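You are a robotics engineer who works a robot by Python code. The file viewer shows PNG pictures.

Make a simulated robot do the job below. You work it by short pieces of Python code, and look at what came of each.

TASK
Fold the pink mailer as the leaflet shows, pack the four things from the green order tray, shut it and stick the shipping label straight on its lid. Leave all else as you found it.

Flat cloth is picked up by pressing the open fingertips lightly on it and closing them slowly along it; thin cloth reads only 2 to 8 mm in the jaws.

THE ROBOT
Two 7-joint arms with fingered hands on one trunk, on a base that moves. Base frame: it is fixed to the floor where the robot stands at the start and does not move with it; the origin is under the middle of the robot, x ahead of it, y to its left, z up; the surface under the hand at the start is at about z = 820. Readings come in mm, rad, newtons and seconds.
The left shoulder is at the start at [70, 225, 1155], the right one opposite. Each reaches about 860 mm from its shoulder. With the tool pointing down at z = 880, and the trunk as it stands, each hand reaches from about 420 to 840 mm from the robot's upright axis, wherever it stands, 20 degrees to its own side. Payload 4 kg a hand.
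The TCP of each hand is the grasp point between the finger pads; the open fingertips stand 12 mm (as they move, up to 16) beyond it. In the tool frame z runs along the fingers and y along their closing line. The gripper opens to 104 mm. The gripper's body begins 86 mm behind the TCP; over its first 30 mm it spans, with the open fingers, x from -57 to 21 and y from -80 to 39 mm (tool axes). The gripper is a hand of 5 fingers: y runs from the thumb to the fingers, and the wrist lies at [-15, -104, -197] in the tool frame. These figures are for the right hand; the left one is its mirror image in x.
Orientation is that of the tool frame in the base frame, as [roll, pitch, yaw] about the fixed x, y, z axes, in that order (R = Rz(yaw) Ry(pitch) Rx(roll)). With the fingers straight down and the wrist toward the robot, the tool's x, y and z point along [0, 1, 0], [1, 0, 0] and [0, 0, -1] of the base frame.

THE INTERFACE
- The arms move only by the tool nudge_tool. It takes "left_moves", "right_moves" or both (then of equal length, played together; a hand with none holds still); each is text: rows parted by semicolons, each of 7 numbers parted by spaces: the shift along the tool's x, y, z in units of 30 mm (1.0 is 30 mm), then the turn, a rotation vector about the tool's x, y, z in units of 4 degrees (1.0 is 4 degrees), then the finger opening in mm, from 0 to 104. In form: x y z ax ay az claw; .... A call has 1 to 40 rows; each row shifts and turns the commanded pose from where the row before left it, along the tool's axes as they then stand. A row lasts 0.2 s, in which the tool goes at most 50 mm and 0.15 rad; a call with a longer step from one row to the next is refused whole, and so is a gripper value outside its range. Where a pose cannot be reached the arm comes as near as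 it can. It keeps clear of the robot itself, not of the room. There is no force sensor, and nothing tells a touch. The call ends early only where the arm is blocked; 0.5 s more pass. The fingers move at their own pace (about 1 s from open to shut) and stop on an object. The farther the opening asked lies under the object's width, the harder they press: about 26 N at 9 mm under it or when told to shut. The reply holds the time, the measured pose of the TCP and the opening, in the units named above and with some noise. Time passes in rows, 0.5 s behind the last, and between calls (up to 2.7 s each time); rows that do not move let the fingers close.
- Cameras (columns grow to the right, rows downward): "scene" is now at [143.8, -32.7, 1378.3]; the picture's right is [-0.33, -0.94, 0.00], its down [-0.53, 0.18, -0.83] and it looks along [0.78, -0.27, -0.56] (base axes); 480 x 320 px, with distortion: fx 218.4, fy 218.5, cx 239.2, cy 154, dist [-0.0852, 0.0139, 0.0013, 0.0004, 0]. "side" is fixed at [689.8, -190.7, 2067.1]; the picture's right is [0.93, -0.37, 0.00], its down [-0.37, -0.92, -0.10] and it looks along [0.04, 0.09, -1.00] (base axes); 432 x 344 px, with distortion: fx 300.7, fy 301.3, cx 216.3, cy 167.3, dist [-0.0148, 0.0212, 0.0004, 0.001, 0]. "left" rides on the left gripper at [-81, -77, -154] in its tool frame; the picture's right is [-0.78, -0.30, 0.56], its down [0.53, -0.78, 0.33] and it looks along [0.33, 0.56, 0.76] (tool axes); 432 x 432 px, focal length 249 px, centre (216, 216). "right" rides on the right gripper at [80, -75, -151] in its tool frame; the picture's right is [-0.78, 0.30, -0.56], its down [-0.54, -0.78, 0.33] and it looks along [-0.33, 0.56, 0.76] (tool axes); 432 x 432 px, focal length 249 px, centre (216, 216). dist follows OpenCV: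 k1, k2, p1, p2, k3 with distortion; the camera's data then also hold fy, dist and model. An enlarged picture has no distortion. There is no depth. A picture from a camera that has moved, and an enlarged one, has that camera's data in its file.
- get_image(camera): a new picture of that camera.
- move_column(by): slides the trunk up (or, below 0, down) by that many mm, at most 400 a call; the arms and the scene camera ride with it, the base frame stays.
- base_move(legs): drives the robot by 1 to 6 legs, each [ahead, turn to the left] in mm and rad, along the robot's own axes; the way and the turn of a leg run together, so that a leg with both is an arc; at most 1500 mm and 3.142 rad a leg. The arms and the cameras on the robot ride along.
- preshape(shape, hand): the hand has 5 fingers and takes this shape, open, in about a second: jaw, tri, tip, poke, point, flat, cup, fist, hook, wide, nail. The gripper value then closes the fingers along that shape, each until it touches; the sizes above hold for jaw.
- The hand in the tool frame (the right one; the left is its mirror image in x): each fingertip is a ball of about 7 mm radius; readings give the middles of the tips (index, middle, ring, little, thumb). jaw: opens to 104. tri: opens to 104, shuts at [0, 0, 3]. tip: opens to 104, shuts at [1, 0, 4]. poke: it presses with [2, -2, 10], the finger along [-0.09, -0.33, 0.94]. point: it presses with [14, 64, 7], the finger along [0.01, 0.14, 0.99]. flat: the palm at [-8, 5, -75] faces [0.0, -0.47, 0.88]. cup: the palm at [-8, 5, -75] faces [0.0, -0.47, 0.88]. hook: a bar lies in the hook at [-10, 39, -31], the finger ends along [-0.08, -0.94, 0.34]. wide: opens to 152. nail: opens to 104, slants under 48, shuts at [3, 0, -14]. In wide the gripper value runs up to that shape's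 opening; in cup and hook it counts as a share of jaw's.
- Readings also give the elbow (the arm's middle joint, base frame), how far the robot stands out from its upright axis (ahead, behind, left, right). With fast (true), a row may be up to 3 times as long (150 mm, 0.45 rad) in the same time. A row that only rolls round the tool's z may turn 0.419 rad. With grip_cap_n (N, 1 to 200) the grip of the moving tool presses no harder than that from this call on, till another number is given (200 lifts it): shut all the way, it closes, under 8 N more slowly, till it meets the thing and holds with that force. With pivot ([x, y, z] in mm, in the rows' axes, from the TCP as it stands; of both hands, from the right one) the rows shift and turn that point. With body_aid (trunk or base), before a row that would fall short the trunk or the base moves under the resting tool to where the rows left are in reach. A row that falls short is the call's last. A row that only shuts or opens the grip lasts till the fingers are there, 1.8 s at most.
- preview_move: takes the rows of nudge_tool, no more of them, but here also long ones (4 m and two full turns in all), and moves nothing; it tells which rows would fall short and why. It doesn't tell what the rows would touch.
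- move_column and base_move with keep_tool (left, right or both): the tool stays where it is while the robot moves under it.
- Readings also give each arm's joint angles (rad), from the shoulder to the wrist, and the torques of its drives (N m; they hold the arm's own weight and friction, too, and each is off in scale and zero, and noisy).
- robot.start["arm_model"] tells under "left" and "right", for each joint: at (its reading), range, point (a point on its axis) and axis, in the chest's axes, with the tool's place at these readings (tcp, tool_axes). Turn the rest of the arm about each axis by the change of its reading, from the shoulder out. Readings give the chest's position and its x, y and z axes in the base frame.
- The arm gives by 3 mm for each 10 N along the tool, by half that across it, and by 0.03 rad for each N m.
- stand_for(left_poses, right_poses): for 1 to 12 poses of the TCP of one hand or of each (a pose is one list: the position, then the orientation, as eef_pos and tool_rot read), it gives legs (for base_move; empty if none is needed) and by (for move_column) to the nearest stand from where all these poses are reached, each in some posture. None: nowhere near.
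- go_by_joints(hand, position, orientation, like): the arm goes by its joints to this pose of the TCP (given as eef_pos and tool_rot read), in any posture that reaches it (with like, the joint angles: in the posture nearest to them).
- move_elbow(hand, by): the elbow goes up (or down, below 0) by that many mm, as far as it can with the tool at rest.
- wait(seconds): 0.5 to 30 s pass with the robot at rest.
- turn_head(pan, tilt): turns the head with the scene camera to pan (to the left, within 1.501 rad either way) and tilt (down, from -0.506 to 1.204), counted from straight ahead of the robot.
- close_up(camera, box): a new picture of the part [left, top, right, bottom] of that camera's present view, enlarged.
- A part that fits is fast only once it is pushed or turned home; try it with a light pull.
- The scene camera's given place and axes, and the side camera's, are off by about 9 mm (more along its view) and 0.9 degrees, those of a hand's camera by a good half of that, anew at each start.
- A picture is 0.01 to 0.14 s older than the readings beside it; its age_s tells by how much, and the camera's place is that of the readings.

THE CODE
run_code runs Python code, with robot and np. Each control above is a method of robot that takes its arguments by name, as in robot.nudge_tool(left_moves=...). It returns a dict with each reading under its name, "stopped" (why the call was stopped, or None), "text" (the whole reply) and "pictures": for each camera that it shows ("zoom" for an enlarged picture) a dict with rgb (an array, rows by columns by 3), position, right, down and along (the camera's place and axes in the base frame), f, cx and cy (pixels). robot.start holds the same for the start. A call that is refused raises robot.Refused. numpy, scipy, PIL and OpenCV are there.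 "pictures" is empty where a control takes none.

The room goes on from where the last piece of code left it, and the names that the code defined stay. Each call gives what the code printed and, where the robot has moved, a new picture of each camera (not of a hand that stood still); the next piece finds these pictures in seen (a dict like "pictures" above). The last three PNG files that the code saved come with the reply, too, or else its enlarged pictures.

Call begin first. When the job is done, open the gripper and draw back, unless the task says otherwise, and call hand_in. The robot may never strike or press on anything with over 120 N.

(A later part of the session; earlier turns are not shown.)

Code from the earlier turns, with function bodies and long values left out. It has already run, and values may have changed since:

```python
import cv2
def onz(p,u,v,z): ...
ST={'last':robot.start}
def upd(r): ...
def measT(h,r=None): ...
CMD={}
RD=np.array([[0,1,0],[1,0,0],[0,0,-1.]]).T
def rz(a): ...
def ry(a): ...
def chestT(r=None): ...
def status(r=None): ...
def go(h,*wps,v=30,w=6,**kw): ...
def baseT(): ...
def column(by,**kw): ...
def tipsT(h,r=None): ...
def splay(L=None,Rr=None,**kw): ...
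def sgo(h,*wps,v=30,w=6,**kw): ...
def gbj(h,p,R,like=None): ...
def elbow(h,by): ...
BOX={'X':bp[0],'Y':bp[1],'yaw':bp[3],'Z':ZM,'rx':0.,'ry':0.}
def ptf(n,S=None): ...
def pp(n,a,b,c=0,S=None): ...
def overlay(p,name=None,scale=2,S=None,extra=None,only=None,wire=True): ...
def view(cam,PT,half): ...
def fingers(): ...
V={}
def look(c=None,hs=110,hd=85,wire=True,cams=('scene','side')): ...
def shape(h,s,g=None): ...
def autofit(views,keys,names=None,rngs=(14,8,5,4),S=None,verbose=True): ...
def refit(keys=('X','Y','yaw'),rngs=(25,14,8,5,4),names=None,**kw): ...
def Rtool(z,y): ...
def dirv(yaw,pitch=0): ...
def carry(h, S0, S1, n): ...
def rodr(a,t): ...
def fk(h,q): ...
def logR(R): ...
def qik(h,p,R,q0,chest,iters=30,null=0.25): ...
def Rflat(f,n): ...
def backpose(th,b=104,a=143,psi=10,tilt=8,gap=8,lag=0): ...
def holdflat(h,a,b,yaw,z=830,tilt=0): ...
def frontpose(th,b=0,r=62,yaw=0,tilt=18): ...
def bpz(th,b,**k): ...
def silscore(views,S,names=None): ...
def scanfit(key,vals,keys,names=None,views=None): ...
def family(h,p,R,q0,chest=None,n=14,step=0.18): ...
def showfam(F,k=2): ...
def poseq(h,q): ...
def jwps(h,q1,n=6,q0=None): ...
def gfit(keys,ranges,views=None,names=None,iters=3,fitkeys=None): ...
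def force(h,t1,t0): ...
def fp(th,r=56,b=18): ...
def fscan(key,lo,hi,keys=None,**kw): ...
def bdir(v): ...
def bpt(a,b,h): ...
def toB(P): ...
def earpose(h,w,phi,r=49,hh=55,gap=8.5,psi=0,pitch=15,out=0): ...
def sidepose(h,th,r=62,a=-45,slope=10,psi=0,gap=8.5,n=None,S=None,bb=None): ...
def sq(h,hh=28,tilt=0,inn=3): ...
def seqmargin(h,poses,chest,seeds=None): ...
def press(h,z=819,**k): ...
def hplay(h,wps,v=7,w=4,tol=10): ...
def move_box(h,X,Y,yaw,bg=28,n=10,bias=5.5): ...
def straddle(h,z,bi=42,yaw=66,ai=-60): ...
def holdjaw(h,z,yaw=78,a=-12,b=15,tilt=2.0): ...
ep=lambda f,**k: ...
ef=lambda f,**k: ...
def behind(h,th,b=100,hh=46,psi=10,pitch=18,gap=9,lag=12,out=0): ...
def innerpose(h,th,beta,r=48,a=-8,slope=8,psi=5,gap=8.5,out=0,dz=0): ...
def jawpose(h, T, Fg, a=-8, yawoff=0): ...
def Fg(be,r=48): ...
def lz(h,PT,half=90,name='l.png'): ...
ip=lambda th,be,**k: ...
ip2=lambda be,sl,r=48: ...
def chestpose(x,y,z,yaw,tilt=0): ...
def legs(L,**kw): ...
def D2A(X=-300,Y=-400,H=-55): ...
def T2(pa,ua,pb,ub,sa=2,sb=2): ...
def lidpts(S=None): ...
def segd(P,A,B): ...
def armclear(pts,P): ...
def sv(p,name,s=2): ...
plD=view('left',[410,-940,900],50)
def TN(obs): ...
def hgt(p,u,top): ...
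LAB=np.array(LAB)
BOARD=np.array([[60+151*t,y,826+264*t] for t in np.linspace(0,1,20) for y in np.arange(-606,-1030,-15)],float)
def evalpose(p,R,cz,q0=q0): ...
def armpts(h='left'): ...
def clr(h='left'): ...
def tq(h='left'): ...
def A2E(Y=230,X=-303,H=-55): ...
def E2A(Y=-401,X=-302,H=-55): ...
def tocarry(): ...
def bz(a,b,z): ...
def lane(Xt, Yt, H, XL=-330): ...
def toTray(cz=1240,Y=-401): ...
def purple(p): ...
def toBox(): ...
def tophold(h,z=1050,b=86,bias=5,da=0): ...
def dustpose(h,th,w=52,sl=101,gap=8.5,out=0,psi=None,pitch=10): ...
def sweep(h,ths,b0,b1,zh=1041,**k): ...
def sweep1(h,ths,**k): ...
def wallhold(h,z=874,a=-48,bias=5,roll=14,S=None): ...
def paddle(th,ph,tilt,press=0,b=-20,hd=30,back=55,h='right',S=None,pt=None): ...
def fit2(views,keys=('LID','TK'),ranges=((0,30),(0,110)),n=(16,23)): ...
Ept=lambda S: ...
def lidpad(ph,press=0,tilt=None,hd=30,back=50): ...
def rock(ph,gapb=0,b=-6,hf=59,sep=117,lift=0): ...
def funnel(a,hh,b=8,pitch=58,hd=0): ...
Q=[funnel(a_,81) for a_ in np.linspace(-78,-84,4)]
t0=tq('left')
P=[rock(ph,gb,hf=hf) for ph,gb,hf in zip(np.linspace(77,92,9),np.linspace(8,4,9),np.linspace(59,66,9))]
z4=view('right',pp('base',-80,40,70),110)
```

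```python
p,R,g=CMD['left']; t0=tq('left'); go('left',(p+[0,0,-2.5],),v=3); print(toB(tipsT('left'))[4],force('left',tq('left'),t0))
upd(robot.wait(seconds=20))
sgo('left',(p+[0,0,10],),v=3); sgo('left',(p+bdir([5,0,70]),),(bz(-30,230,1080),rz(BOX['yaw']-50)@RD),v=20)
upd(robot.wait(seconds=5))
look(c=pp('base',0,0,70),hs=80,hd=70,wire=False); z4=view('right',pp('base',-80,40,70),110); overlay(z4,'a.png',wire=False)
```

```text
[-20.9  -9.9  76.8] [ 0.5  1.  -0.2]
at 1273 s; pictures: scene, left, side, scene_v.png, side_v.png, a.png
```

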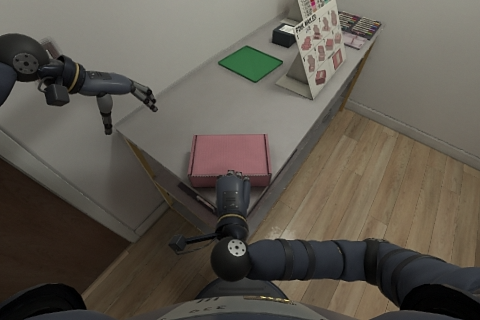

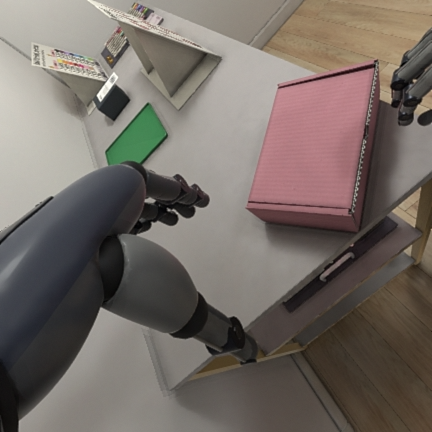

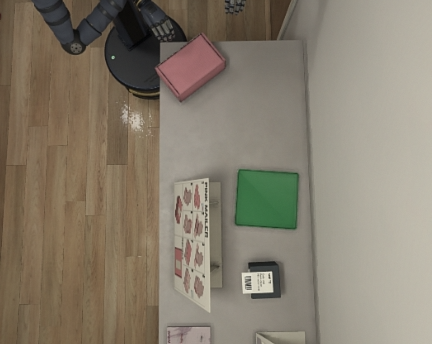

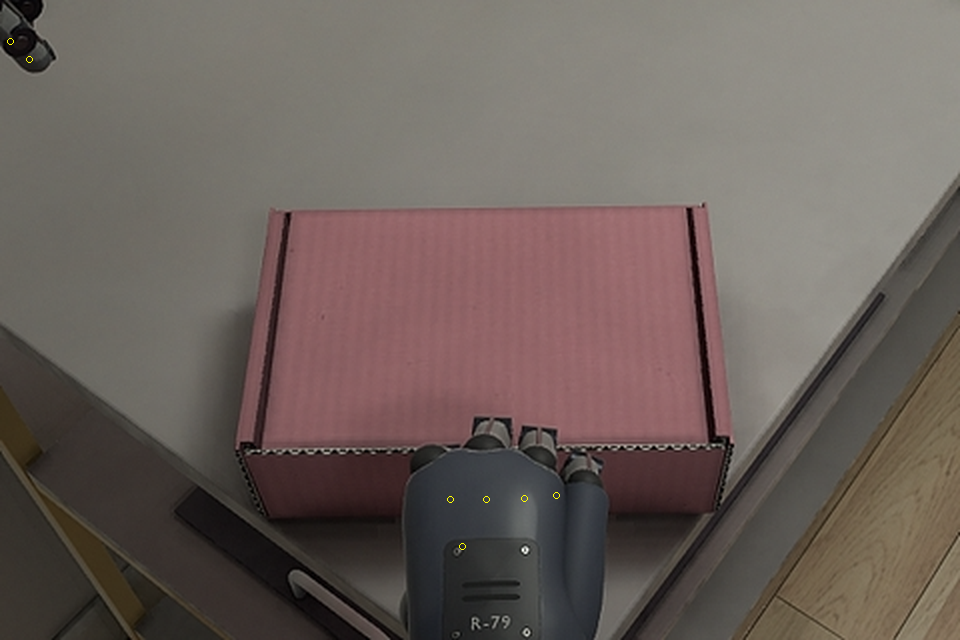

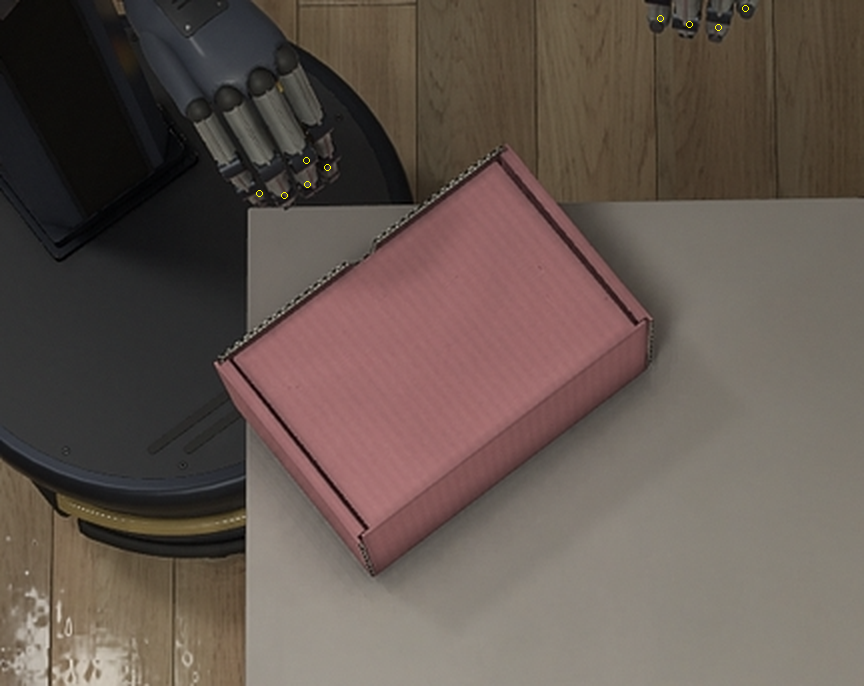

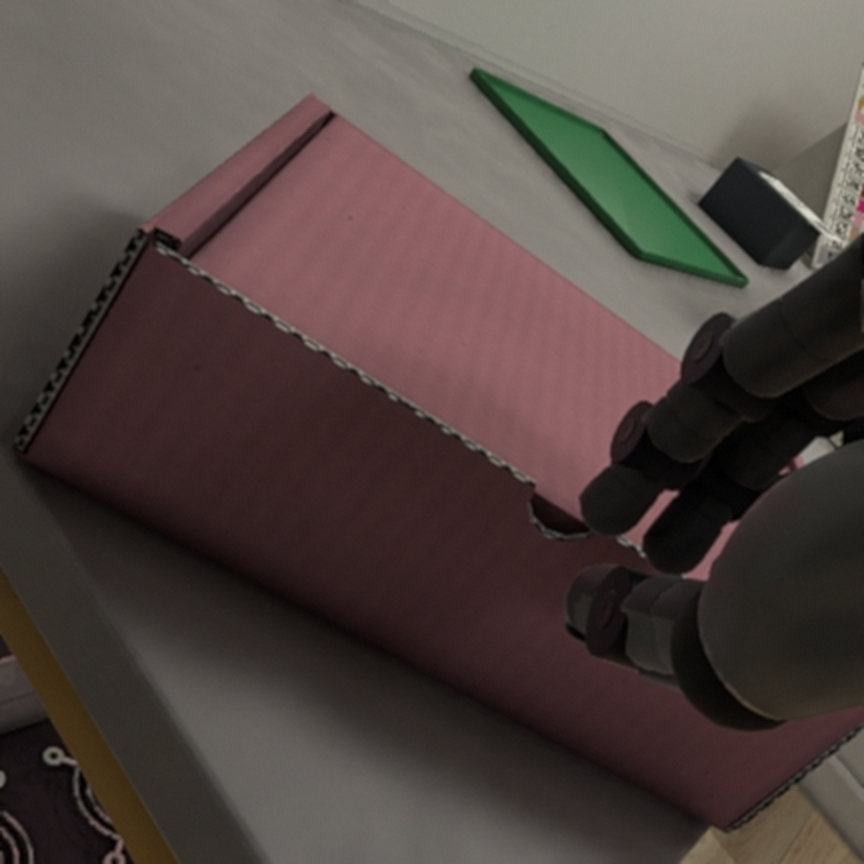

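```python
BOX['LID']=92; BOX['TK']=88; BOX['DL']=92; BOX['DR']=90
autofit([V['scene'],V['side']],['X','Y','yaw'],names=['base','F','B','SL','SR','PL','PR'],rngs=(8,6,4))
sgo('right',funnel(-120,70,b=10),funnel(-95,52,b=10),v=12)
sgo('right',funnel(-22,52,b=10),v=5); sgo('right',funnel(-60,60,b=10),funnel(-90,140,b=-40),v=12)
d_=bdir([62,0,0]); BOX['X']+=d_[0]; BOX['Y']+=d_[1]
sgo('right',(bz(-150,-230,1000),rz(BOX['yaw']+30)@ry(-15)@RD,40),v=20)
look(c=pp('base',0,0,70),hs=80,hd=70); gfit(['X','Y','yaw'],[10,10,8],names=['base','F','B','SL','SR','PL','PR']); status()
```

```text
{'X': 129.9, 'Y': -126.8, 'yaw': -52.5} n [136, 174] med 0.65
{'X': 174.9, 'Y': -181.7, 'yaw': -49.8} n [171, 169] med 0.71
t 1282.8 stopped: None
L [ 293.5   35.4 1080.2] err [-1.  -1.7  0.2] [-0.  -0.3 -0. ] open 99.2 jaw q [ 1.26  1.26 -1.14  1.99  1.64 -1.09 -0.17] elb [ 332.  439. 1230.]
R [-106.5 -198.1  999.9] err [-0.3 -1.3 -0.1] [ 0.  -0.2 -0.2] open 38.7 jaw q [ 0.75  1.35 -1.08  2.4   0.64 -0.73  0.79] elb [-566. -167. 1201.]
chest [-207.9  271.4 1256.8] hd -53.3
at 1283 s; pictures: scene, right, side, scene_v.png, side_v.png
```

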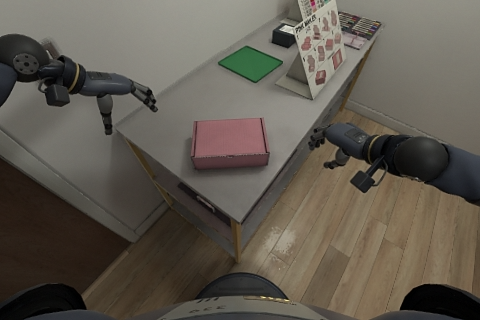

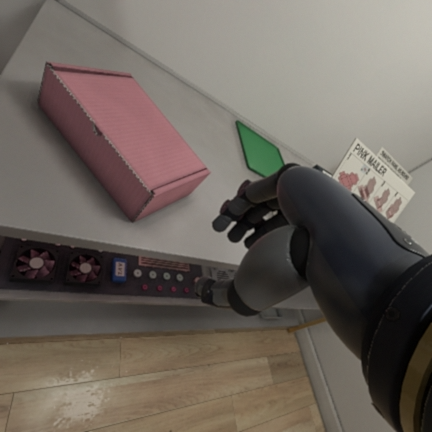

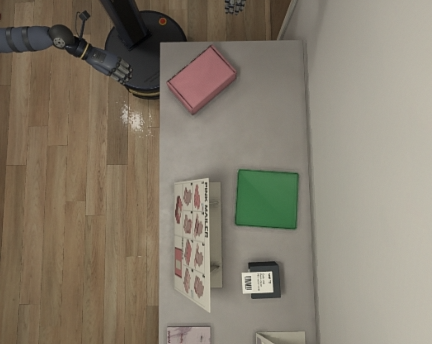

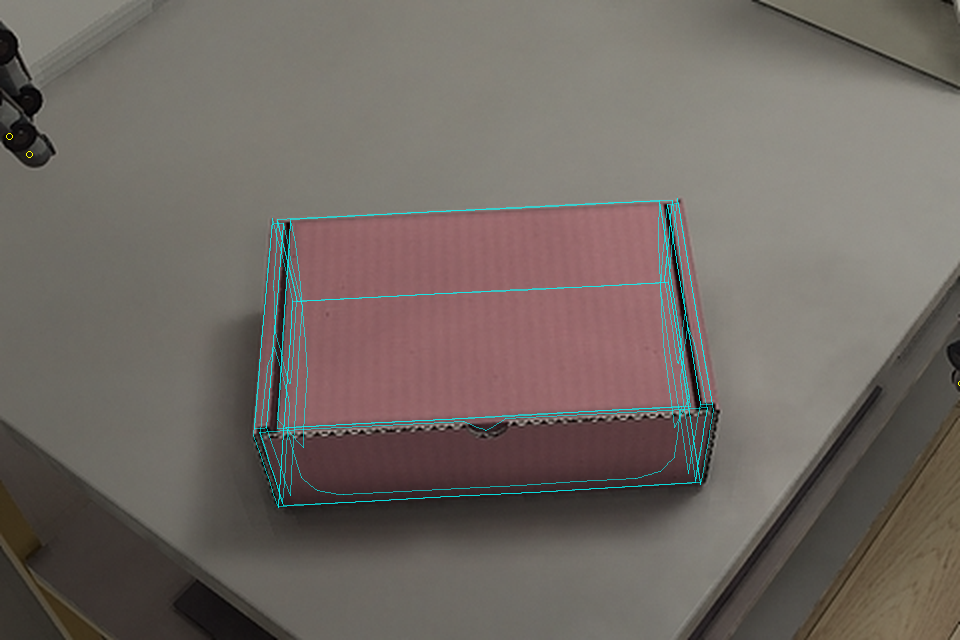

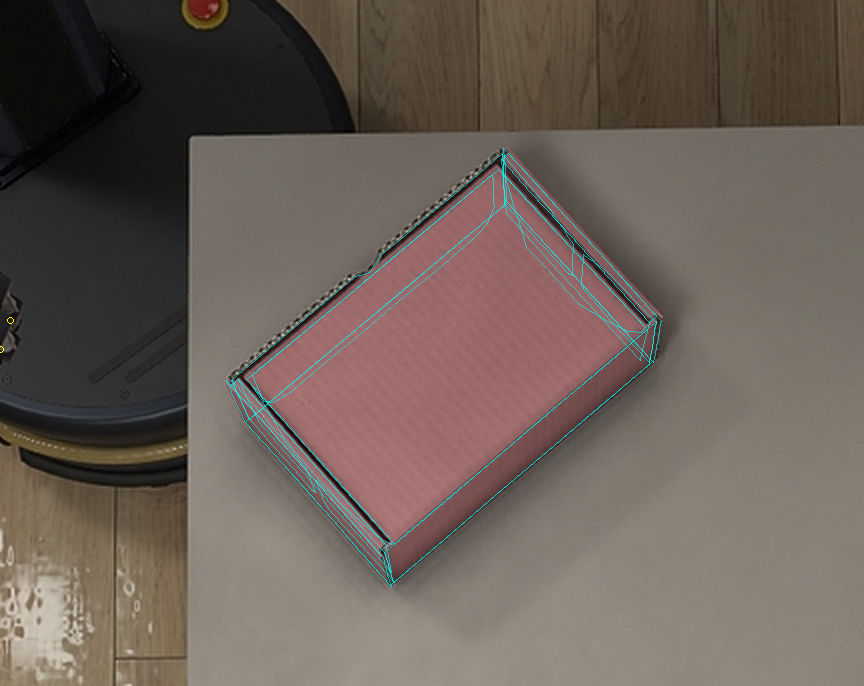

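```python
column(1380-chestT()[0][2])
sgo('right',chestpose(400,-300,-200,25),v=30); sgo('left',chestpose(440,230,-170,-35),v=30)
x,y,h=baseT(); legs([((-332-x)/np.cos(np.radians(h)),0)])
lane(-302,-470,-70)
upd(robot.turn_head(pan=0.35,tilt=0.75)); status()
pL=view('scene',[110,-850,920],70); sv(pL,'a.png')
pL2=view('right',[110,-900,900],90); sv(pL2,'b.png')
```

```text
base [-328.5  438.5  -53.5] None
base [-328.5  440.2  -89.1] None
base [-338.5 -406.1  -70. ] None
base [-305.2 -503.7  -70.2] None
t 1302.0 stopped: None
L [  67.9 -840.1 1210.5] err [-0.3  0.4  0.1] [0. 0. 0.] open 99.0 jaw q [ 1.29  1.32 -1.16  2.28  1.39 -1.11  0.37] elb [ 267. -480. 1361.]
R [-444.3 -981.7 1179. ] err [-0.3  0.4  0.1] [0. 0. 0.] open 38.7 jaw q [ 0.93  1.64 -0.96  2.38  1.33 -0.91  0.41] elb [-798. -762. 1394.]
chest [-300.5 -504.8 1379.4] hd -70.0
at 1302 s; pictures: scene, right, left, side, a.png, b.png
```

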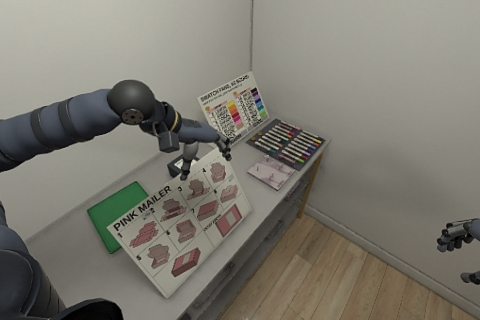

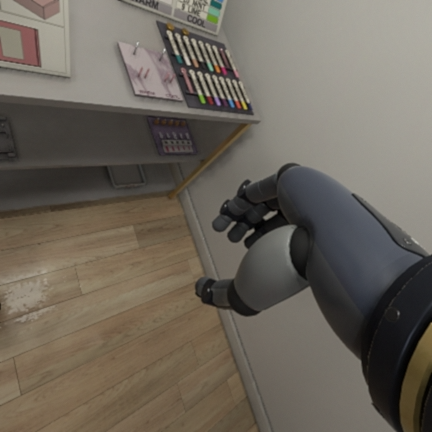

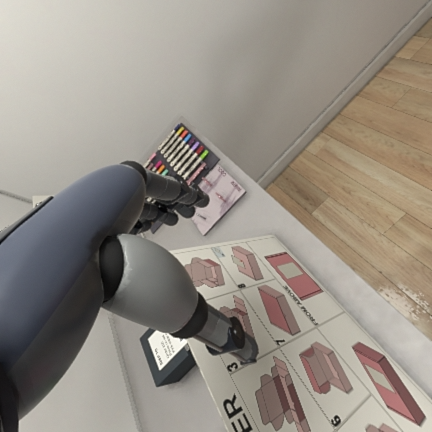

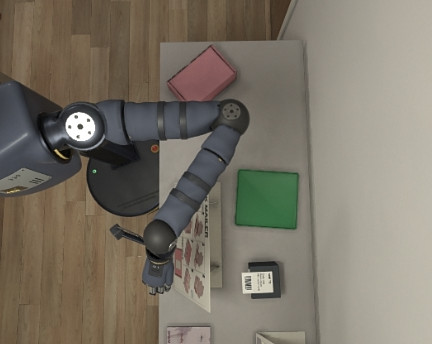

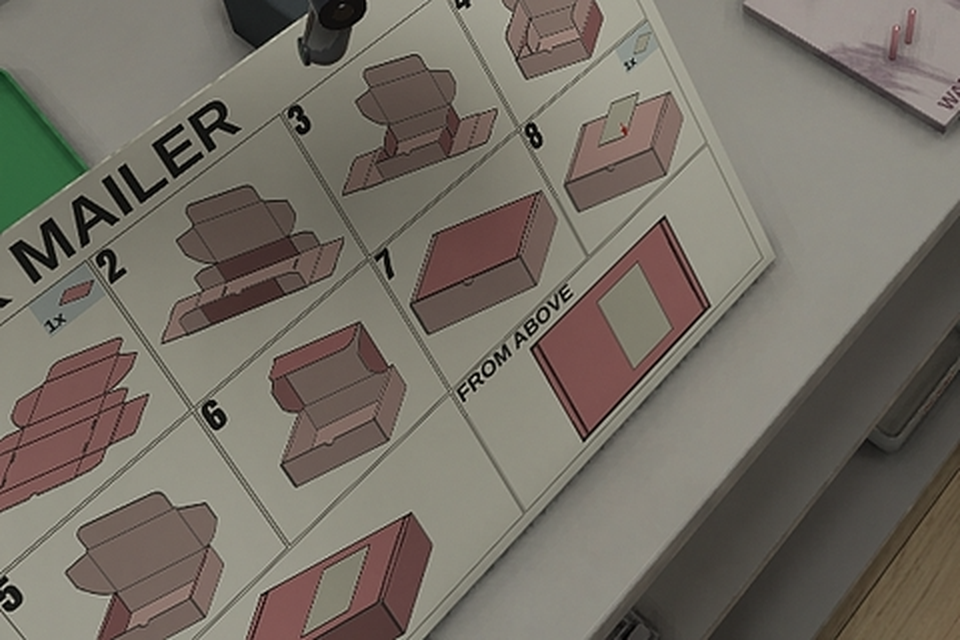

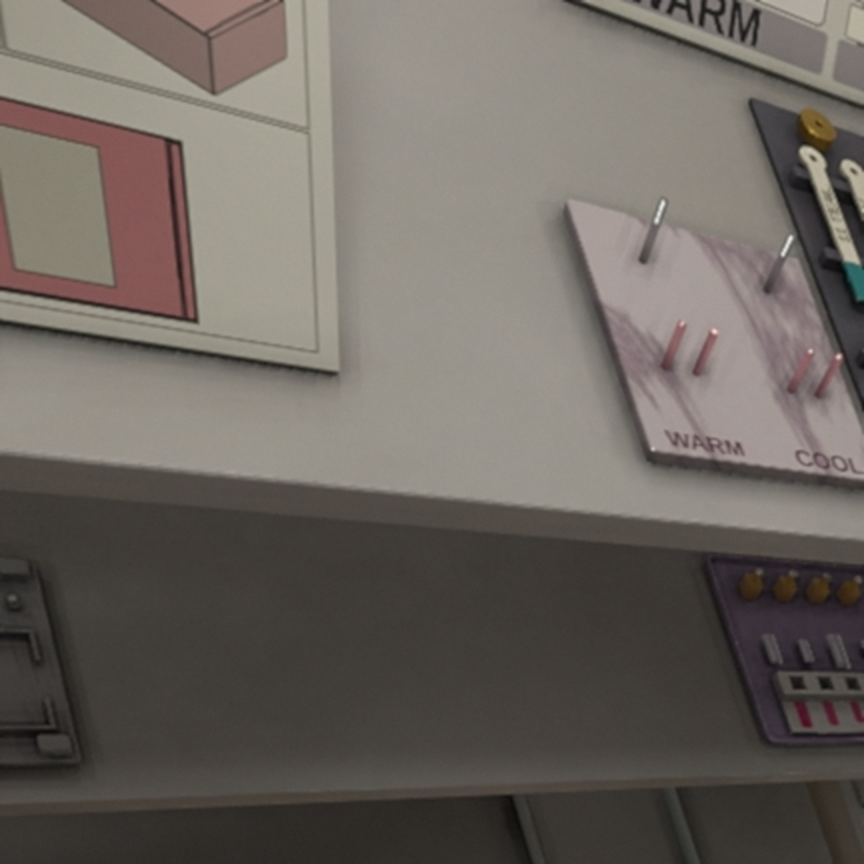

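```python
c_=onz(pL,620/2,330/2,865); print(c_)
pF=view('scene',c_,20); sv(pF,'a.png')
pF2=view('left',c_,40); sv(pF2,'b.png')
```

```text
[  73.1 -907.1  865. ]
at 1302 s; pictures: a.png, b.png
```

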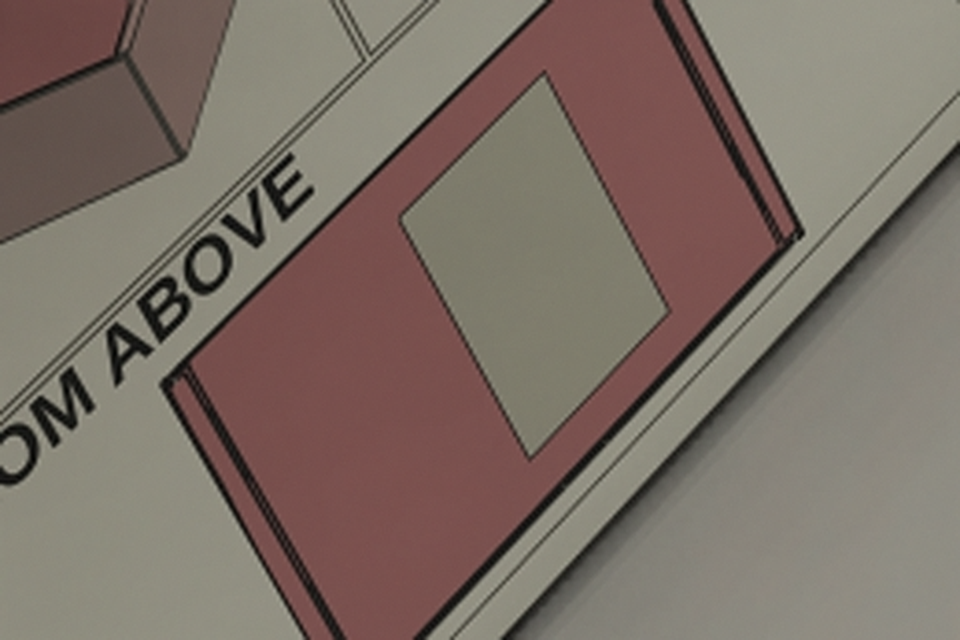

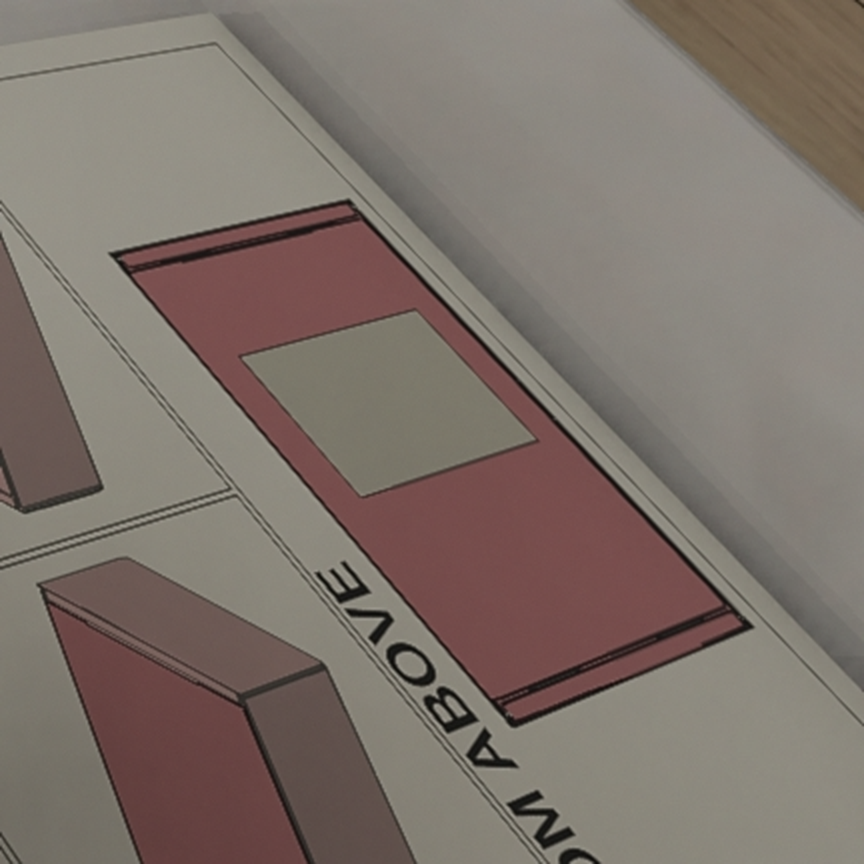

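```python
Hh=cv2.getPerspectiveTransform(np.float32([(515,725),(110,254),(350,201),(752,627)]),np.float32([(79,123),(79,-123),(-79,-123),(-79,123)]))
print(cv2.perspectiveTransform(np.float32([[(363,497),(241,356),(416,310),(538,441)]]),Hh)[0])
c,C=chestT()
def suppose(p,yaw=-90,pitch=0): 
    z=dirv(yaw,pitch); y=dirv(yaw,pitch+90); return np.array(p,float),Rtool(z,y)
for cz in (1200,1260,1320):
    ch=(np.array([c[0],c[1],cz]),C)
    for p in ([400,-640,1100],[335,-800,960],[326,-900,895],[326,-962,895]):
        out=[]
        for seed in ([0.9,0.9,-1.2,1.5,2.2,-0.4,1.6],[0.9,0.9,-1.2,1.5,-1.0,0.4,-1.2],[0.9,0.9,-1.2,1.5,1.0,0.4,2.8]):
            q,m,pts=qik('left',*suppose(p),np.array(seed),ch,iters=60); out.append((round(m,2),np.round(q,1),np.round(pts[3]),round(armclear(pts,BOARD))))
        print(cz,p,*out[0],'|',*out[1][:2])
```

```text
[[ 57.7  17.4]
 [ 57.2 -59. ]
 [-58.2 -59.1]
 [-58.   17.3]]
1200 [400, -640, 1100] 0.42 [ 1.7  2.1 -1.6  1.7  2.2 -1.   2.2] [ 149. -242. 1180.] 262 | 0.39 [ 1.1  2.2 -1.4  1.7 -0.4  0.8 -1.3]
1200 [335, -800, 960] 0.52 [ 1.3  1.8 -1.8  1.8  2.3 -0.3  2.2] [ 229. -342. 1207.] 104 | 0.69 [ 0.9  1.8 -1.4  1.8 -0.5  0.2 -1.3]
1200 [326, -900, 895] 0.6 [ 0.9  1.4 -1.4  1.6  2.1 -0.2  2.4] [ 258. -440. 1156.] 82 | 0.91 [ 0.8  1.4 -1.3  1.6 -1.1  0.2 -0.7]
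1200 [326, -962, 895] 0.51 [ 1.2  1.2 -1.8  1.5  2.1 -0.2  2.5] [ 262. -500. 1154.] 70 | 1.06 [ 1.   1.2 -1.4  1.5 -1.3  0.2 -0.5]
1260 [400, -640, 1100] 0.41 [ 1.7  2.2 -1.8  1.7  2.3 -0.9  2. ] [ 148. -243. 1230.] 264 | 0.45 [ 0.9  2.1 -1.5  1.7 -0.1  0.7 -1.6]
1260 [335, -800, 960] 0.17 [ 1.8  1.7 -2.4  1.7  2.7 -0.2  1.7] [ 237. -361. 1241.] 104 | 0.78 [ 0.8  1.6 -1.5  1.7  0.1  0.2 -1.9]
1260 [326, -900, 895] 0.75 [ 0.4  1.3 -0.9  1.5  2.1 -0.2  2.2] [ 245. -443. 1156.] 75 | 1.05 [ 0.5  1.3 -1.1  1.5 -0.8  0.2 -1.1]
1260 [326, -962, 895] 0.67 [ 0.8  1.1 -1.3  1.3  2.1 -0.2  2.3] [ 247. -502. 1152.] 60 | 1.13 [ 0.8  1.1 -1.3  1.3 -1.   0.2 -0.8]
1320 [400, -640, 1100] 0.43 [ 1.8  2.1 -2.   1.6  2.3 -0.8  1.9] [ 152. -249. 1273.] 265 | 0.55 [ 0.9  2.  -1.6  1.6  0.1  0.7 -1.9]
1320 [335, -800, 960] 0.65 [-0.5  1.1  0.1  1.6  2.  -0.4  2.1] [ 202. -346. 1194.] 101 | 0.82 [-0.3  1.5 -0.4  1.6  0.1  0.2 -2. ]
1320 [326, -900, 895] 0.85 [ 0.2  1.  -0.6  1.3  2.  -0.3  2.1] [ 214. -448. 1148.] 62 | 1.11 [ 0.4  1.1 -0.9  1.3 -0.7  0.2 -1.3]
1320 [326, -962, 895] 0.85 [ 0.5  0.9 -0.9  1.1  2.  -0.3  2.1] [ 214. -507. 1144.] 38 | 0.98 [ 0.6  1.  -1.1  1.1 -0.9  0.2 -1.2]
at 1302 s; pictures: none, as the robot has not moved
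```

```python
for dy in (0,50):
  for cz in (1020,1080,1140):
    ch=(np.array([c[0],c[1]+dy,cz]),C)
    for p in ([400,-700,1000],[326,-880,895],[326,-962,895]):
        q,m,pts=qik('left',*suppose(p),np.array([0.9,0.9,-1.2,1.5,2.2,-0.4,1.6]),ch,iters=60)
        print(dy,cz,p,round(m,2),np.round(q,1),np.round(pts[3]),'fore',round(segd(BOARD,pts[3],pts[5])),'upper',round(segd(BOARD,pts[1],pts[3])))
print(ST['last']['trunk travel left (down, up)'])
```

```text
0 1020 [400, -700, 1000] 0.57 [ 1.5  2.  -1.3  1.7  2.2 -1.1  2.4] [ 183. -276. 1037.] fore 199 upper 226
0 1020 [326, -880, 895] 0.14 [ 1.2  1.6 -1.3  1.8  1.8 -0.6  2.9] [ 245. -380. 1026.] fore 111 upper 184
0 1020 [326, -962, 895] 0.02 [ 1.5  1.4 -1.6  1.6  1.7 -0.6  3. ] [ 264. -458. 1016.] fore 105 upper 137
0 1080 [400, -700, 1000] 0.54 [ 1.5  2.  -1.5  1.7  2.2 -0.9  2.3] [ 179. -271. 1085.] fore 199 upper 248
0 1080 [326, -880, 895] 0.22 [ 1.1  1.6 -1.3  1.8  1.8 -0.4  2.8] [ 249. -389. 1080.] fore 102 upper 189
0 1080 [326, -962, 895] 0.07 [ 1.4  1.4 -1.7  1.6  1.7 -0.4  2.9] [ 264. -465. 1067.] fore 90 upper 135
0 1140 [400, -700, 1000] 0.55 [ 1.6  2.  -1.7  1.7  2.3 -0.8  2.2] [ 180. -271. 1132.] fore 199 upper 268
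0 1140 [326, -880, 895] 0.36 [ 0.9  1.5 -1.3  1.7  1.9 -0.3  2.6] [ 253. -405. 1126.] fore 93 upper 187
0 1140 [326, -962, 895] 0.22 [ 1.5  1.3 -1.9  1.6  1.9 -0.2  2.8] [ 265. -485. 1125.] fore 74 upper 126
50 1020 [400, -700, 1000] 0.56 [ 1.3  1.9 -1.1  1.7  2.2 -1.   2.4] [ 205. -255. 1053.] fore 202 upper 257
50 1020 [326, -880, 895] 0.05 [ 1.4  1.5 -1.5  1.7  1.7 -0.6  3. ] [ 259. -377. 1015.] fore 117 upper 205
50 1020 [326, -962, 895] 0.02 [ 1.7  1.2 -1.8  1.5  1.7 -0.6  3. ] [ 265. -459. 1028.] fore 102 upper 151
50 1080 [400, -700, 1000] 0.61 [ 1.4  1.9 -1.4  1.7  2.3 -0.8  2.3] [ 203. -251. 1102.] fore 202 upper 277
50 1080 [326, -880, 895] 0.1 [ 1.3  1.5 -1.6  1.7  1.7 -0.4  2.9] [ 260. -384. 1067.] fore 108 upper 207
50 1080 [326, -962, 895] 0.1 [ 1.6  1.2 -1.9  1.5  1.8 -0.4  2.9] [ 264. -469. 1083.] fore 85 upper 141
50 1140 [400, -700, 1000] 0.57 [ 1.5  1.9 -1.6  1.7  2.3 -0.7  2.2] [ 205. -253. 1149.] fore 202 upper 294
50 1140 [326, -880, 895] 0.23 [ 1.3  1.4 -1.7  1.6  1.8 -0.3  2.8] [ 262. -401. 1120.] fore 98 upper 200
50 1140 [326, -962, 895] 0.31 [ 1.6  1.1 -2.   1.4  2.  -0.2  2.7] [ 262. -488. 1132.] fore 71 upper 131
[-874.0, 66.0]
at 1302 s; pictures: none, as the robot has not moved
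```

```python
sgo('left',([200,-650,1215],rz(-100)@RD,40),([300,-560,1215],rz(-90)@RD),v=30)
p,R=suppose([330,-640,1230]); q,m,pts=qik('left',p,R,np.array([0.9,2,-1.5,1.7,-0.2,0.8,-1.5]),chestT(),iters=60); print(m,q,np.round(pts[3]))
gbj('left',p,R,like=q); status(); clr()
for s_ in ('tri','tip'):
    shape('left',s_)
    for g in (24,5):
        go('left',(None,None,g)); pm,Rm=measT('left'); print(s_,g,ST['last']['left_opening']); print((tipsT('left')-pm)@Rm)
    lz('left',measT('left')[0],110,s_+'.png')
```

```text
0.2948875603332328 [ 1.   2.3 -1.6  2.  -0.2  0.6 -1.6] [ 129. -248. 1489.]
t 1309.1 stopped: None
L [ 329.3 -639.6 1229.6] err [-0.7  0.4 -0.4] [0.1 0.1 0.4] open 39.2 jaw q [ 0.99  2.28 -1.54  1.98 -0.19  0.58 -1.58] elb [ 129. -248. 1486.]
R [-444.5 -983.2 1178.9] err [-0.5 -1.   0. ] [0. 0. 0.] open 38.7 jaw q [ 0.93  1.64 -0.96  2.38  1.34 -0.91  0.41] elb [-796. -762. 1393.]
chest [-300.4 -505.8 1378.3] hd -70.0
clear: leaflet 311 lid 488 elb [ 127. -249. 1489.]
tri 24 22.3
[[ -8.5  18.2   4. ]
 [  9.3  17.6   3.3]
 [ 25.7  -7.6 -56. ]
 [ 35.8  -7.6 -62.8]
 [  0.5 -15.5   1.6]]
tri 5 6.4
[[ -7.7   6.    2.9]
 [  9.4   7.3   2.2]
 [ 25.5  -6.9 -58.2]
 [ 36.4  -7.8 -64. ]
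 [ -1.4  -2.9   0.4]]
tip 24 24.1
[[ -0.5  19.3   3.2]
 [  9.5  -3.9 -46.8]
 [ 24.3  -7.  -56.3]
 [ 37.3  -7.8 -61.5]
 [  0.3 -19.3   2.9]]
tip 5 4.7
[[ -1.6   7.6   3.7]
 [  9.5  -3.9 -46.8]
 [ 24.3  -7.  -56.3]
 [ 35.7  -7.8 -61.8]
 [ -0.5 -10.2   2.8]]
at 1317 s; pictures: scene, left, side, tri.png, tip.png
```

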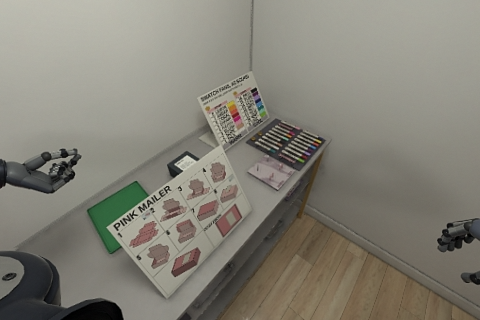

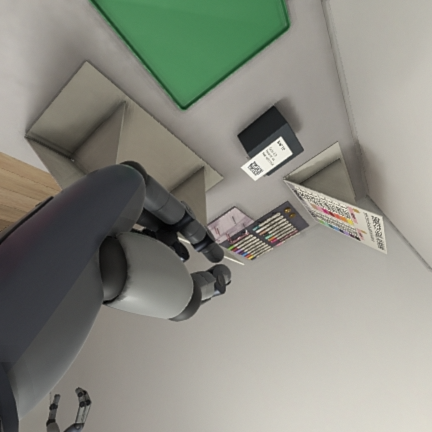

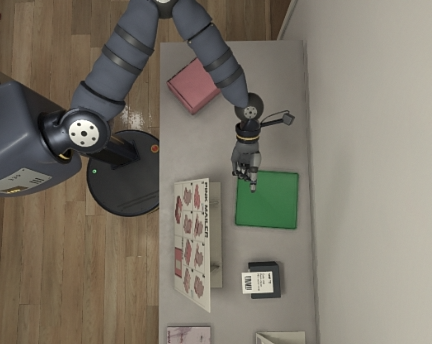

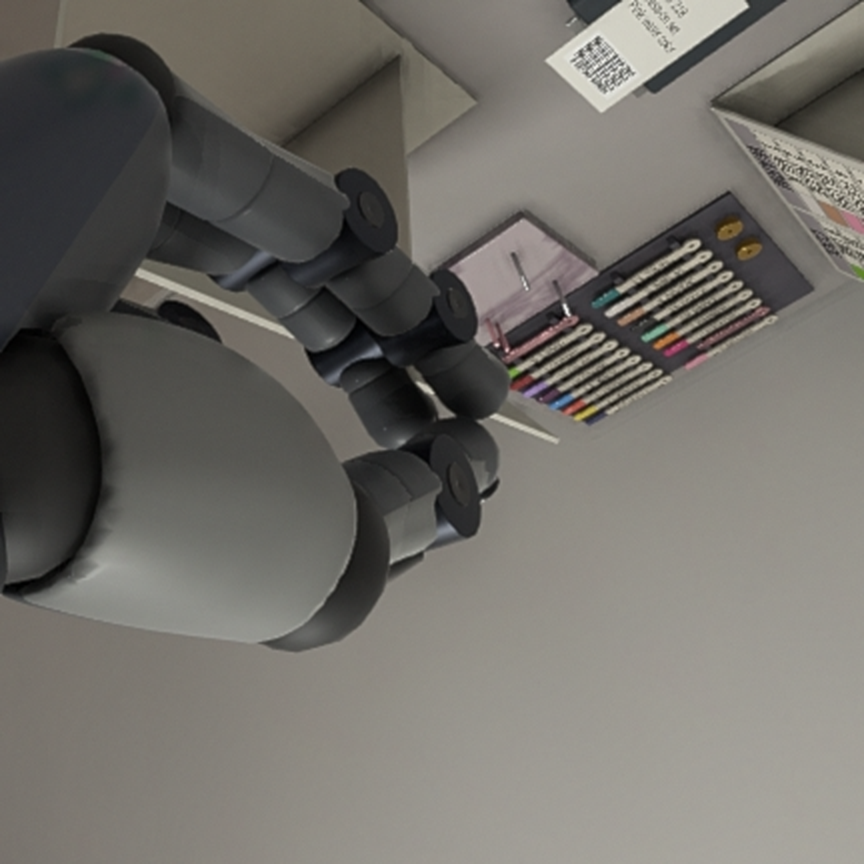

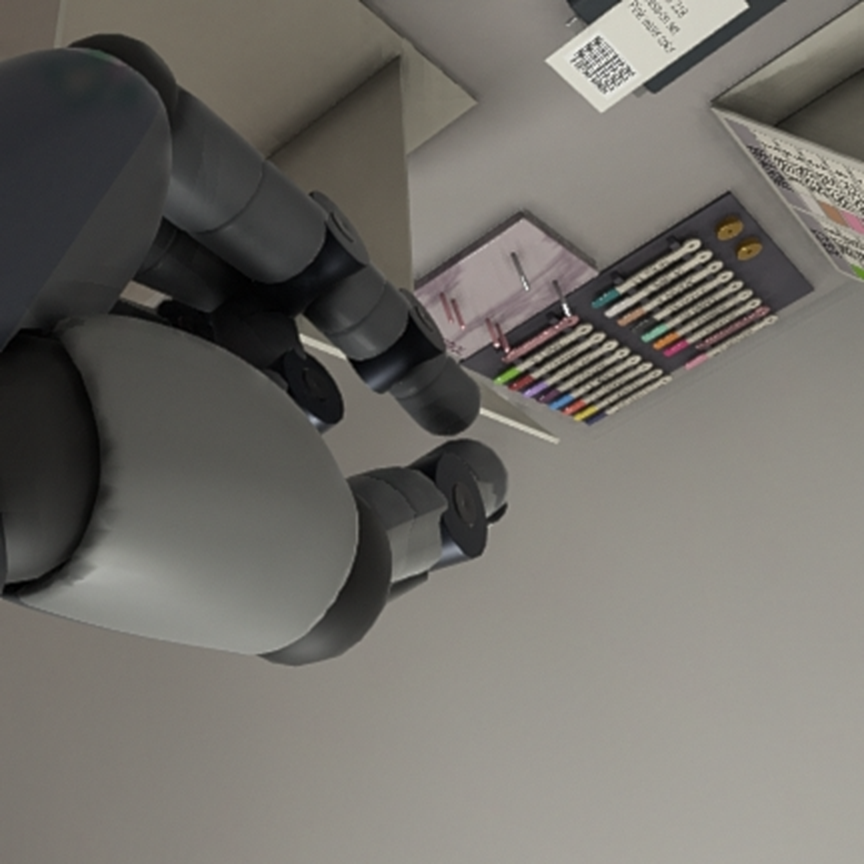

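```python
go('left',(None,None,26))
sgo('left',suppose([400,-700,1260]),v=25); column(-290); status(); clr()
sgo('left',suppose([360,-800,950]),v=20); status(); clr()
pl=view('left',[350,-980,880],110); overlay(pl,'a.png',wire=False,extra=np.r_[fingers(),LAB])
```

```text
t 1323.9 stopped: None
L [ 400.7 -698.8  970.1] err [0. 0. 0.] [0. 0. 0.] open 22.7 tip q [ 0.84  2.07 -1.28  1.72 -0.26  0.66 -1.39] elb [ 180. -296. 1190.]
R [-444.6 -980.8  890.5] err [0. 0. 0.] [0. 0. 0.] open 38.7 jaw q [ 0.94  1.64 -0.98  2.39  1.32 -0.91  0.41] elb [-795. -762. 1105.]
chest [-298.9 -504.5 1092.3] hd -70.0
clear: leaflet 198 lid 269 elb [ 182. -295. 1191.]
t 1325.6 stopped: None
L [ 360.1 -800.4  950.4] err [ 0.1 -0.4  0.4] [ 0.1  0.1 -0.1] open 22.7 tip q [ 0.55  1.91 -0.95  1.82 -0.46  0.4  -1.1 ] elb [ 219. -345. 1180.]
R [-444.5 -980.8  890. ] err [ 0.1 -0.1 -0.5] [0.1 0.1 0. ] open 38.7 jaw q [ 0.94  1.64 -0.98  2.39  1.32 -0.9   0.41] elb [-795. -762. 1105.]
chest [-298.9 -504.6 1092.3] hd -70.0
clear: leaflet 122 lid 268 elb [ 220. -348. 1180.]
at 1326 s; pictures: scene, right, left, side, a.png
```

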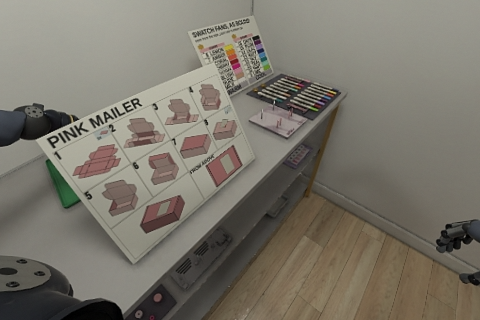

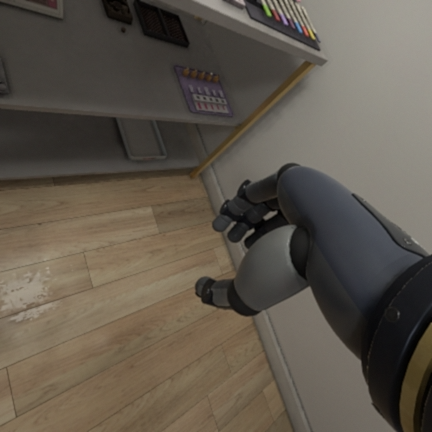

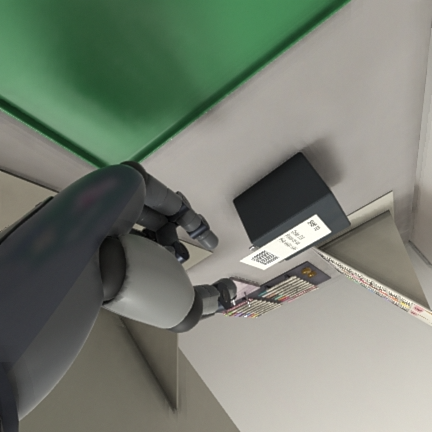

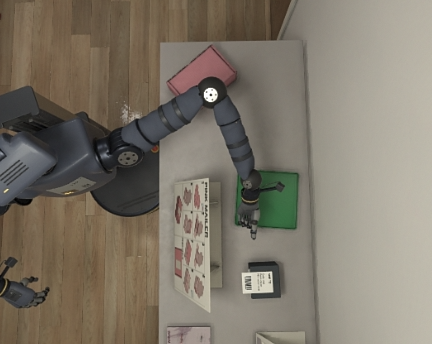

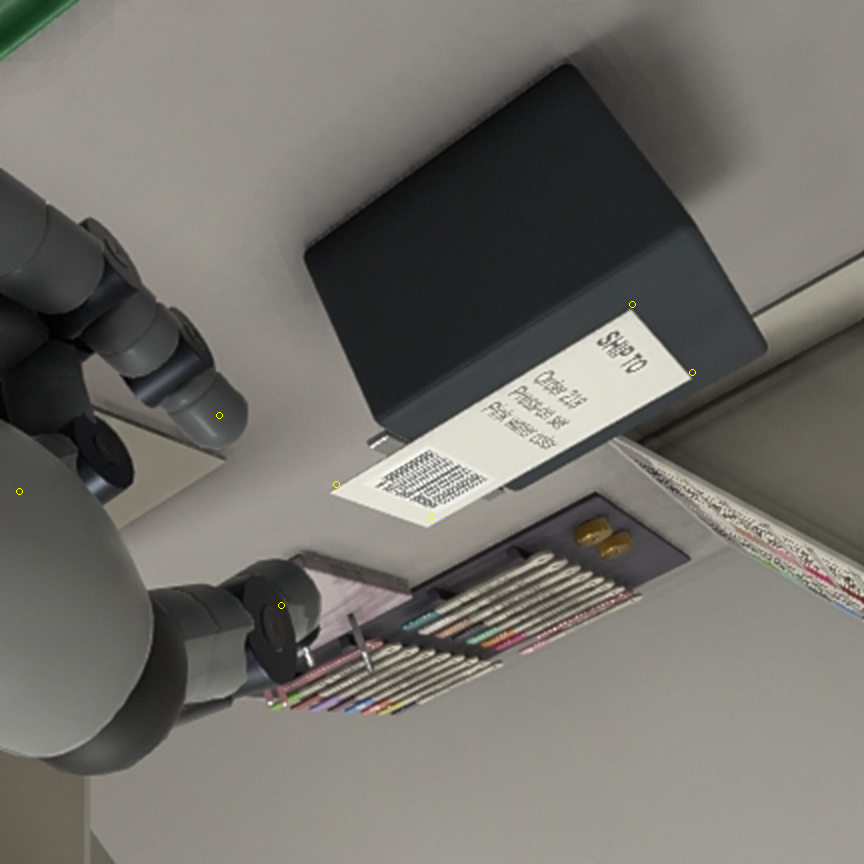

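```python
plA=pl
for a_,b_ in [((330,492),(772,143)),((633,310),(372,500)),((692,378),(280,333)),((430,527),(643,-2))]:
    print(TN([(plA,a_),(plD,b_)]))
print('bar',TN([(plA,(372,450)),(plD,(707,258))]),'disp',TN([(plA,(378,424)),(plD,(690,310))]),TN([(plA,(304,255)),(plD,(827,512))]))
elbow('left',-130); clr()
sgo('left',suppose([330,-870,915]),v=15); status(); clr()
pl=view('left',[340,-965,890],90); overlay(pl,'a.png',wire=False,extra=np.r_[fingers(),LAB]); plB=pl
z_=view('side',[300,-780,950],75); sv(z_,'b.png')
```

```text
(array([ 316.7, -947.2,  893.9]), array([0.1, 0.1]))
(array([ 432.4, -947.3,  892.4]), array([0.7, 0.7]))
(array([  434.4, -1022.3,   893.7]), array([0.5, 0.5]))
(array([  319.7, -1021.4,   895.1]), array([1.1, 1.1]))
bar (array([ 341.5, -932.2,  894.5]), array([1.1, 1.1])) disp (array([ 350. , -924.9,  891.9]), array([0.3, 0.3])) (array([ 350.6, -924.7,  820. ]), array([0., 0.]))
clear: leaflet 127 lid 169 elb [ 216. -320. 1056.]
t 1329.8 stopped: None
L [ 327.7 -870.6  915.7] err [-2.3 -0.6  0.7] [-0.   0.  -0.3] open 22.8 tip q [ 1.79  1.65 -1.97  1.82 -1.35  0.5  -0.36] elb [ 243. -376. 1072.]
R [-443.1 -981.9  888.9] err [ 1.5 -1.1 -1.6] [0.1 0.1 0. ] open 38.7 jaw q [ 0.82  1.65 -0.84  2.39  1.35 -0.91  0.41] elb [-796. -761. 1102.]
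chest [-300.  -504.9 1084.8] hd -70.0
clear: leaflet 100 lid 206 elb [ 244. -376. 1076.]
at 1330 s; pictures: scene, left, side, a.png, b.png
```

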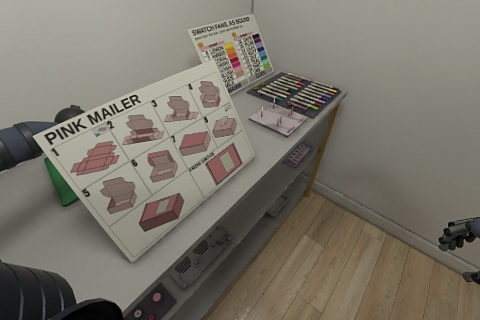

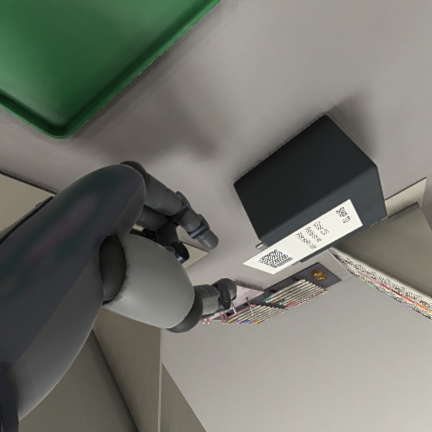

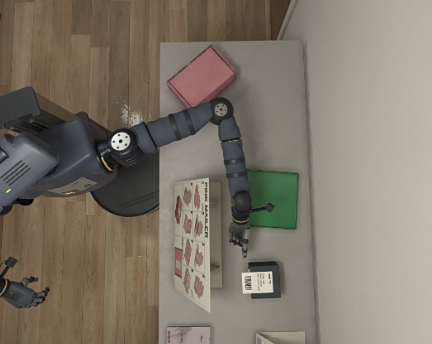

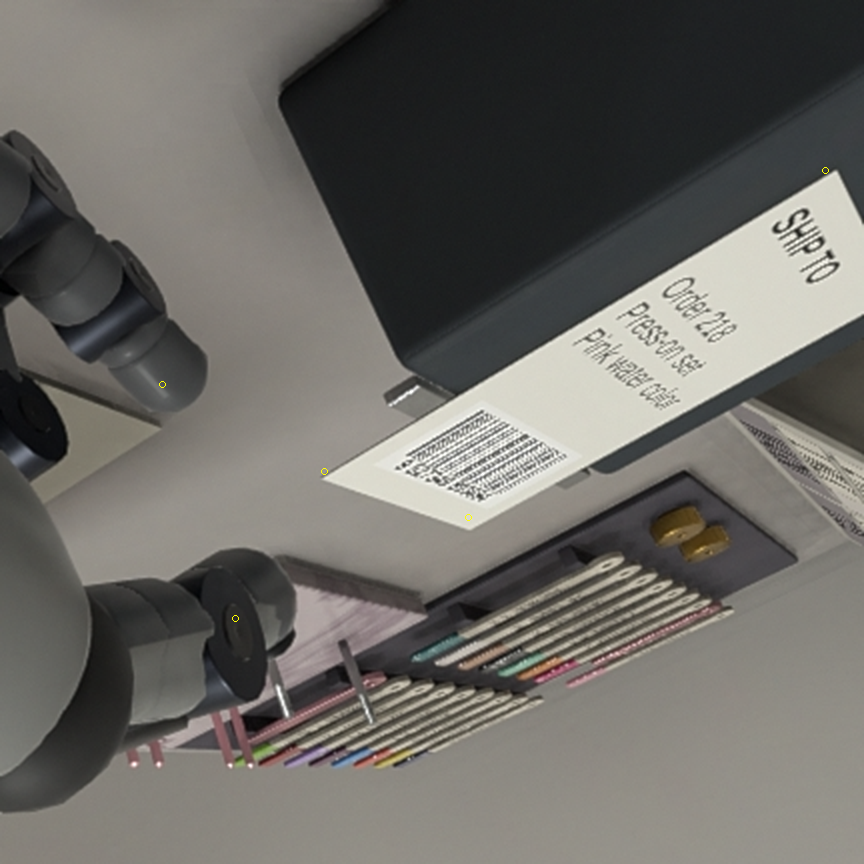

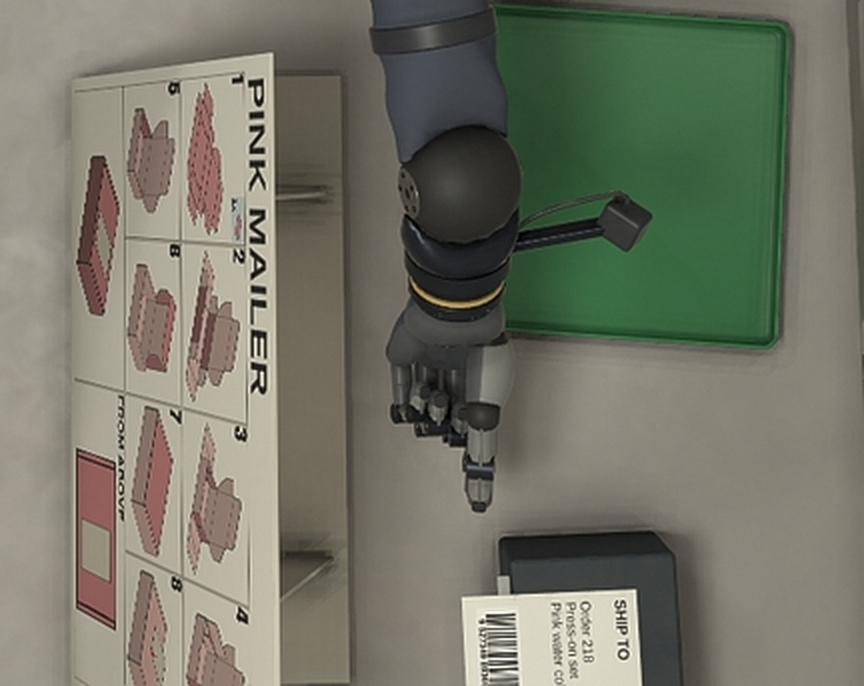

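```python
print(TN([(plB,(321,479)),(plD,(772,143)),(plA,(330,492))]),TN([(plB,(471,530)),(plD,(643,-2))]),TN([(plB,(837,171)),(plD,(372,500))]))
sgo('left',suppose([327.5,-915,894]),v=10); clr(); print(tipsT('left'))
sgo('left',suppose([327.5,-960,894]),v=7); status(); clr(); print(tipsT('left'))
pl=view('left',[335,-965,890],70); overlay(pl,'a.png',wire=False,extra=np.r_[fingers()]); plC=pl
z_=view('side',[330,-940,890],30); sv(z_,'b.png')
```

```text
(array([ 316.7, -948.9,  893. ]), array([0.9, 0.4, 0.8])) (array([  319.8, -1024.7,   893.1]), array([1.3, 1.3])) (array([ 433.6, -948.5,  891.5]), array([1.6, 1.6]))
clear: leaflet 94 lid 231 elb [ 259. -424. 1084.]
[[ 325.3 -919.7  875.9]
 [ 315.9 -868.1  899.6]
 [ 301.2 -858.5  902.7]
 [ 289.8 -853.   903.5]
 [ 325.6 -918.2  916.9]]
t 1333.0 stopped: None
L [ 326.5 -958.2  895.9] err [-1.   1.8  1.9] [ 0.1  0.1 -0.1] open 22.8 tip q [ 1.7   1.35 -2.    1.62 -1.34  0.36 -0.26] elb [ 264. -467. 1090.]
R [-442.9 -981.8  888.7] err [ 1.8 -1.  -1.8] [0.2 0.  0. ] open 38.7 jaw q [ 0.81  1.65 -0.85  2.39  1.34 -0.9   0.41] elb [-798. -762. 1103.]
chest [-300.5 -504.2 1088.2] hd -70.0
clear: leaflet 83 lid 255 elb [ 265. -468. 1092.]
[[ 326.6 -963.   876.2]
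 [ 317.1 -911.4  899.9]
 [ 302.3 -901.9  903. ]
 [ 290.9 -896.4  903.8]
 [ 326.8 -961.6  917.2]]
at 1333 s; pictures: scene, left, side, a.png, b.png
```

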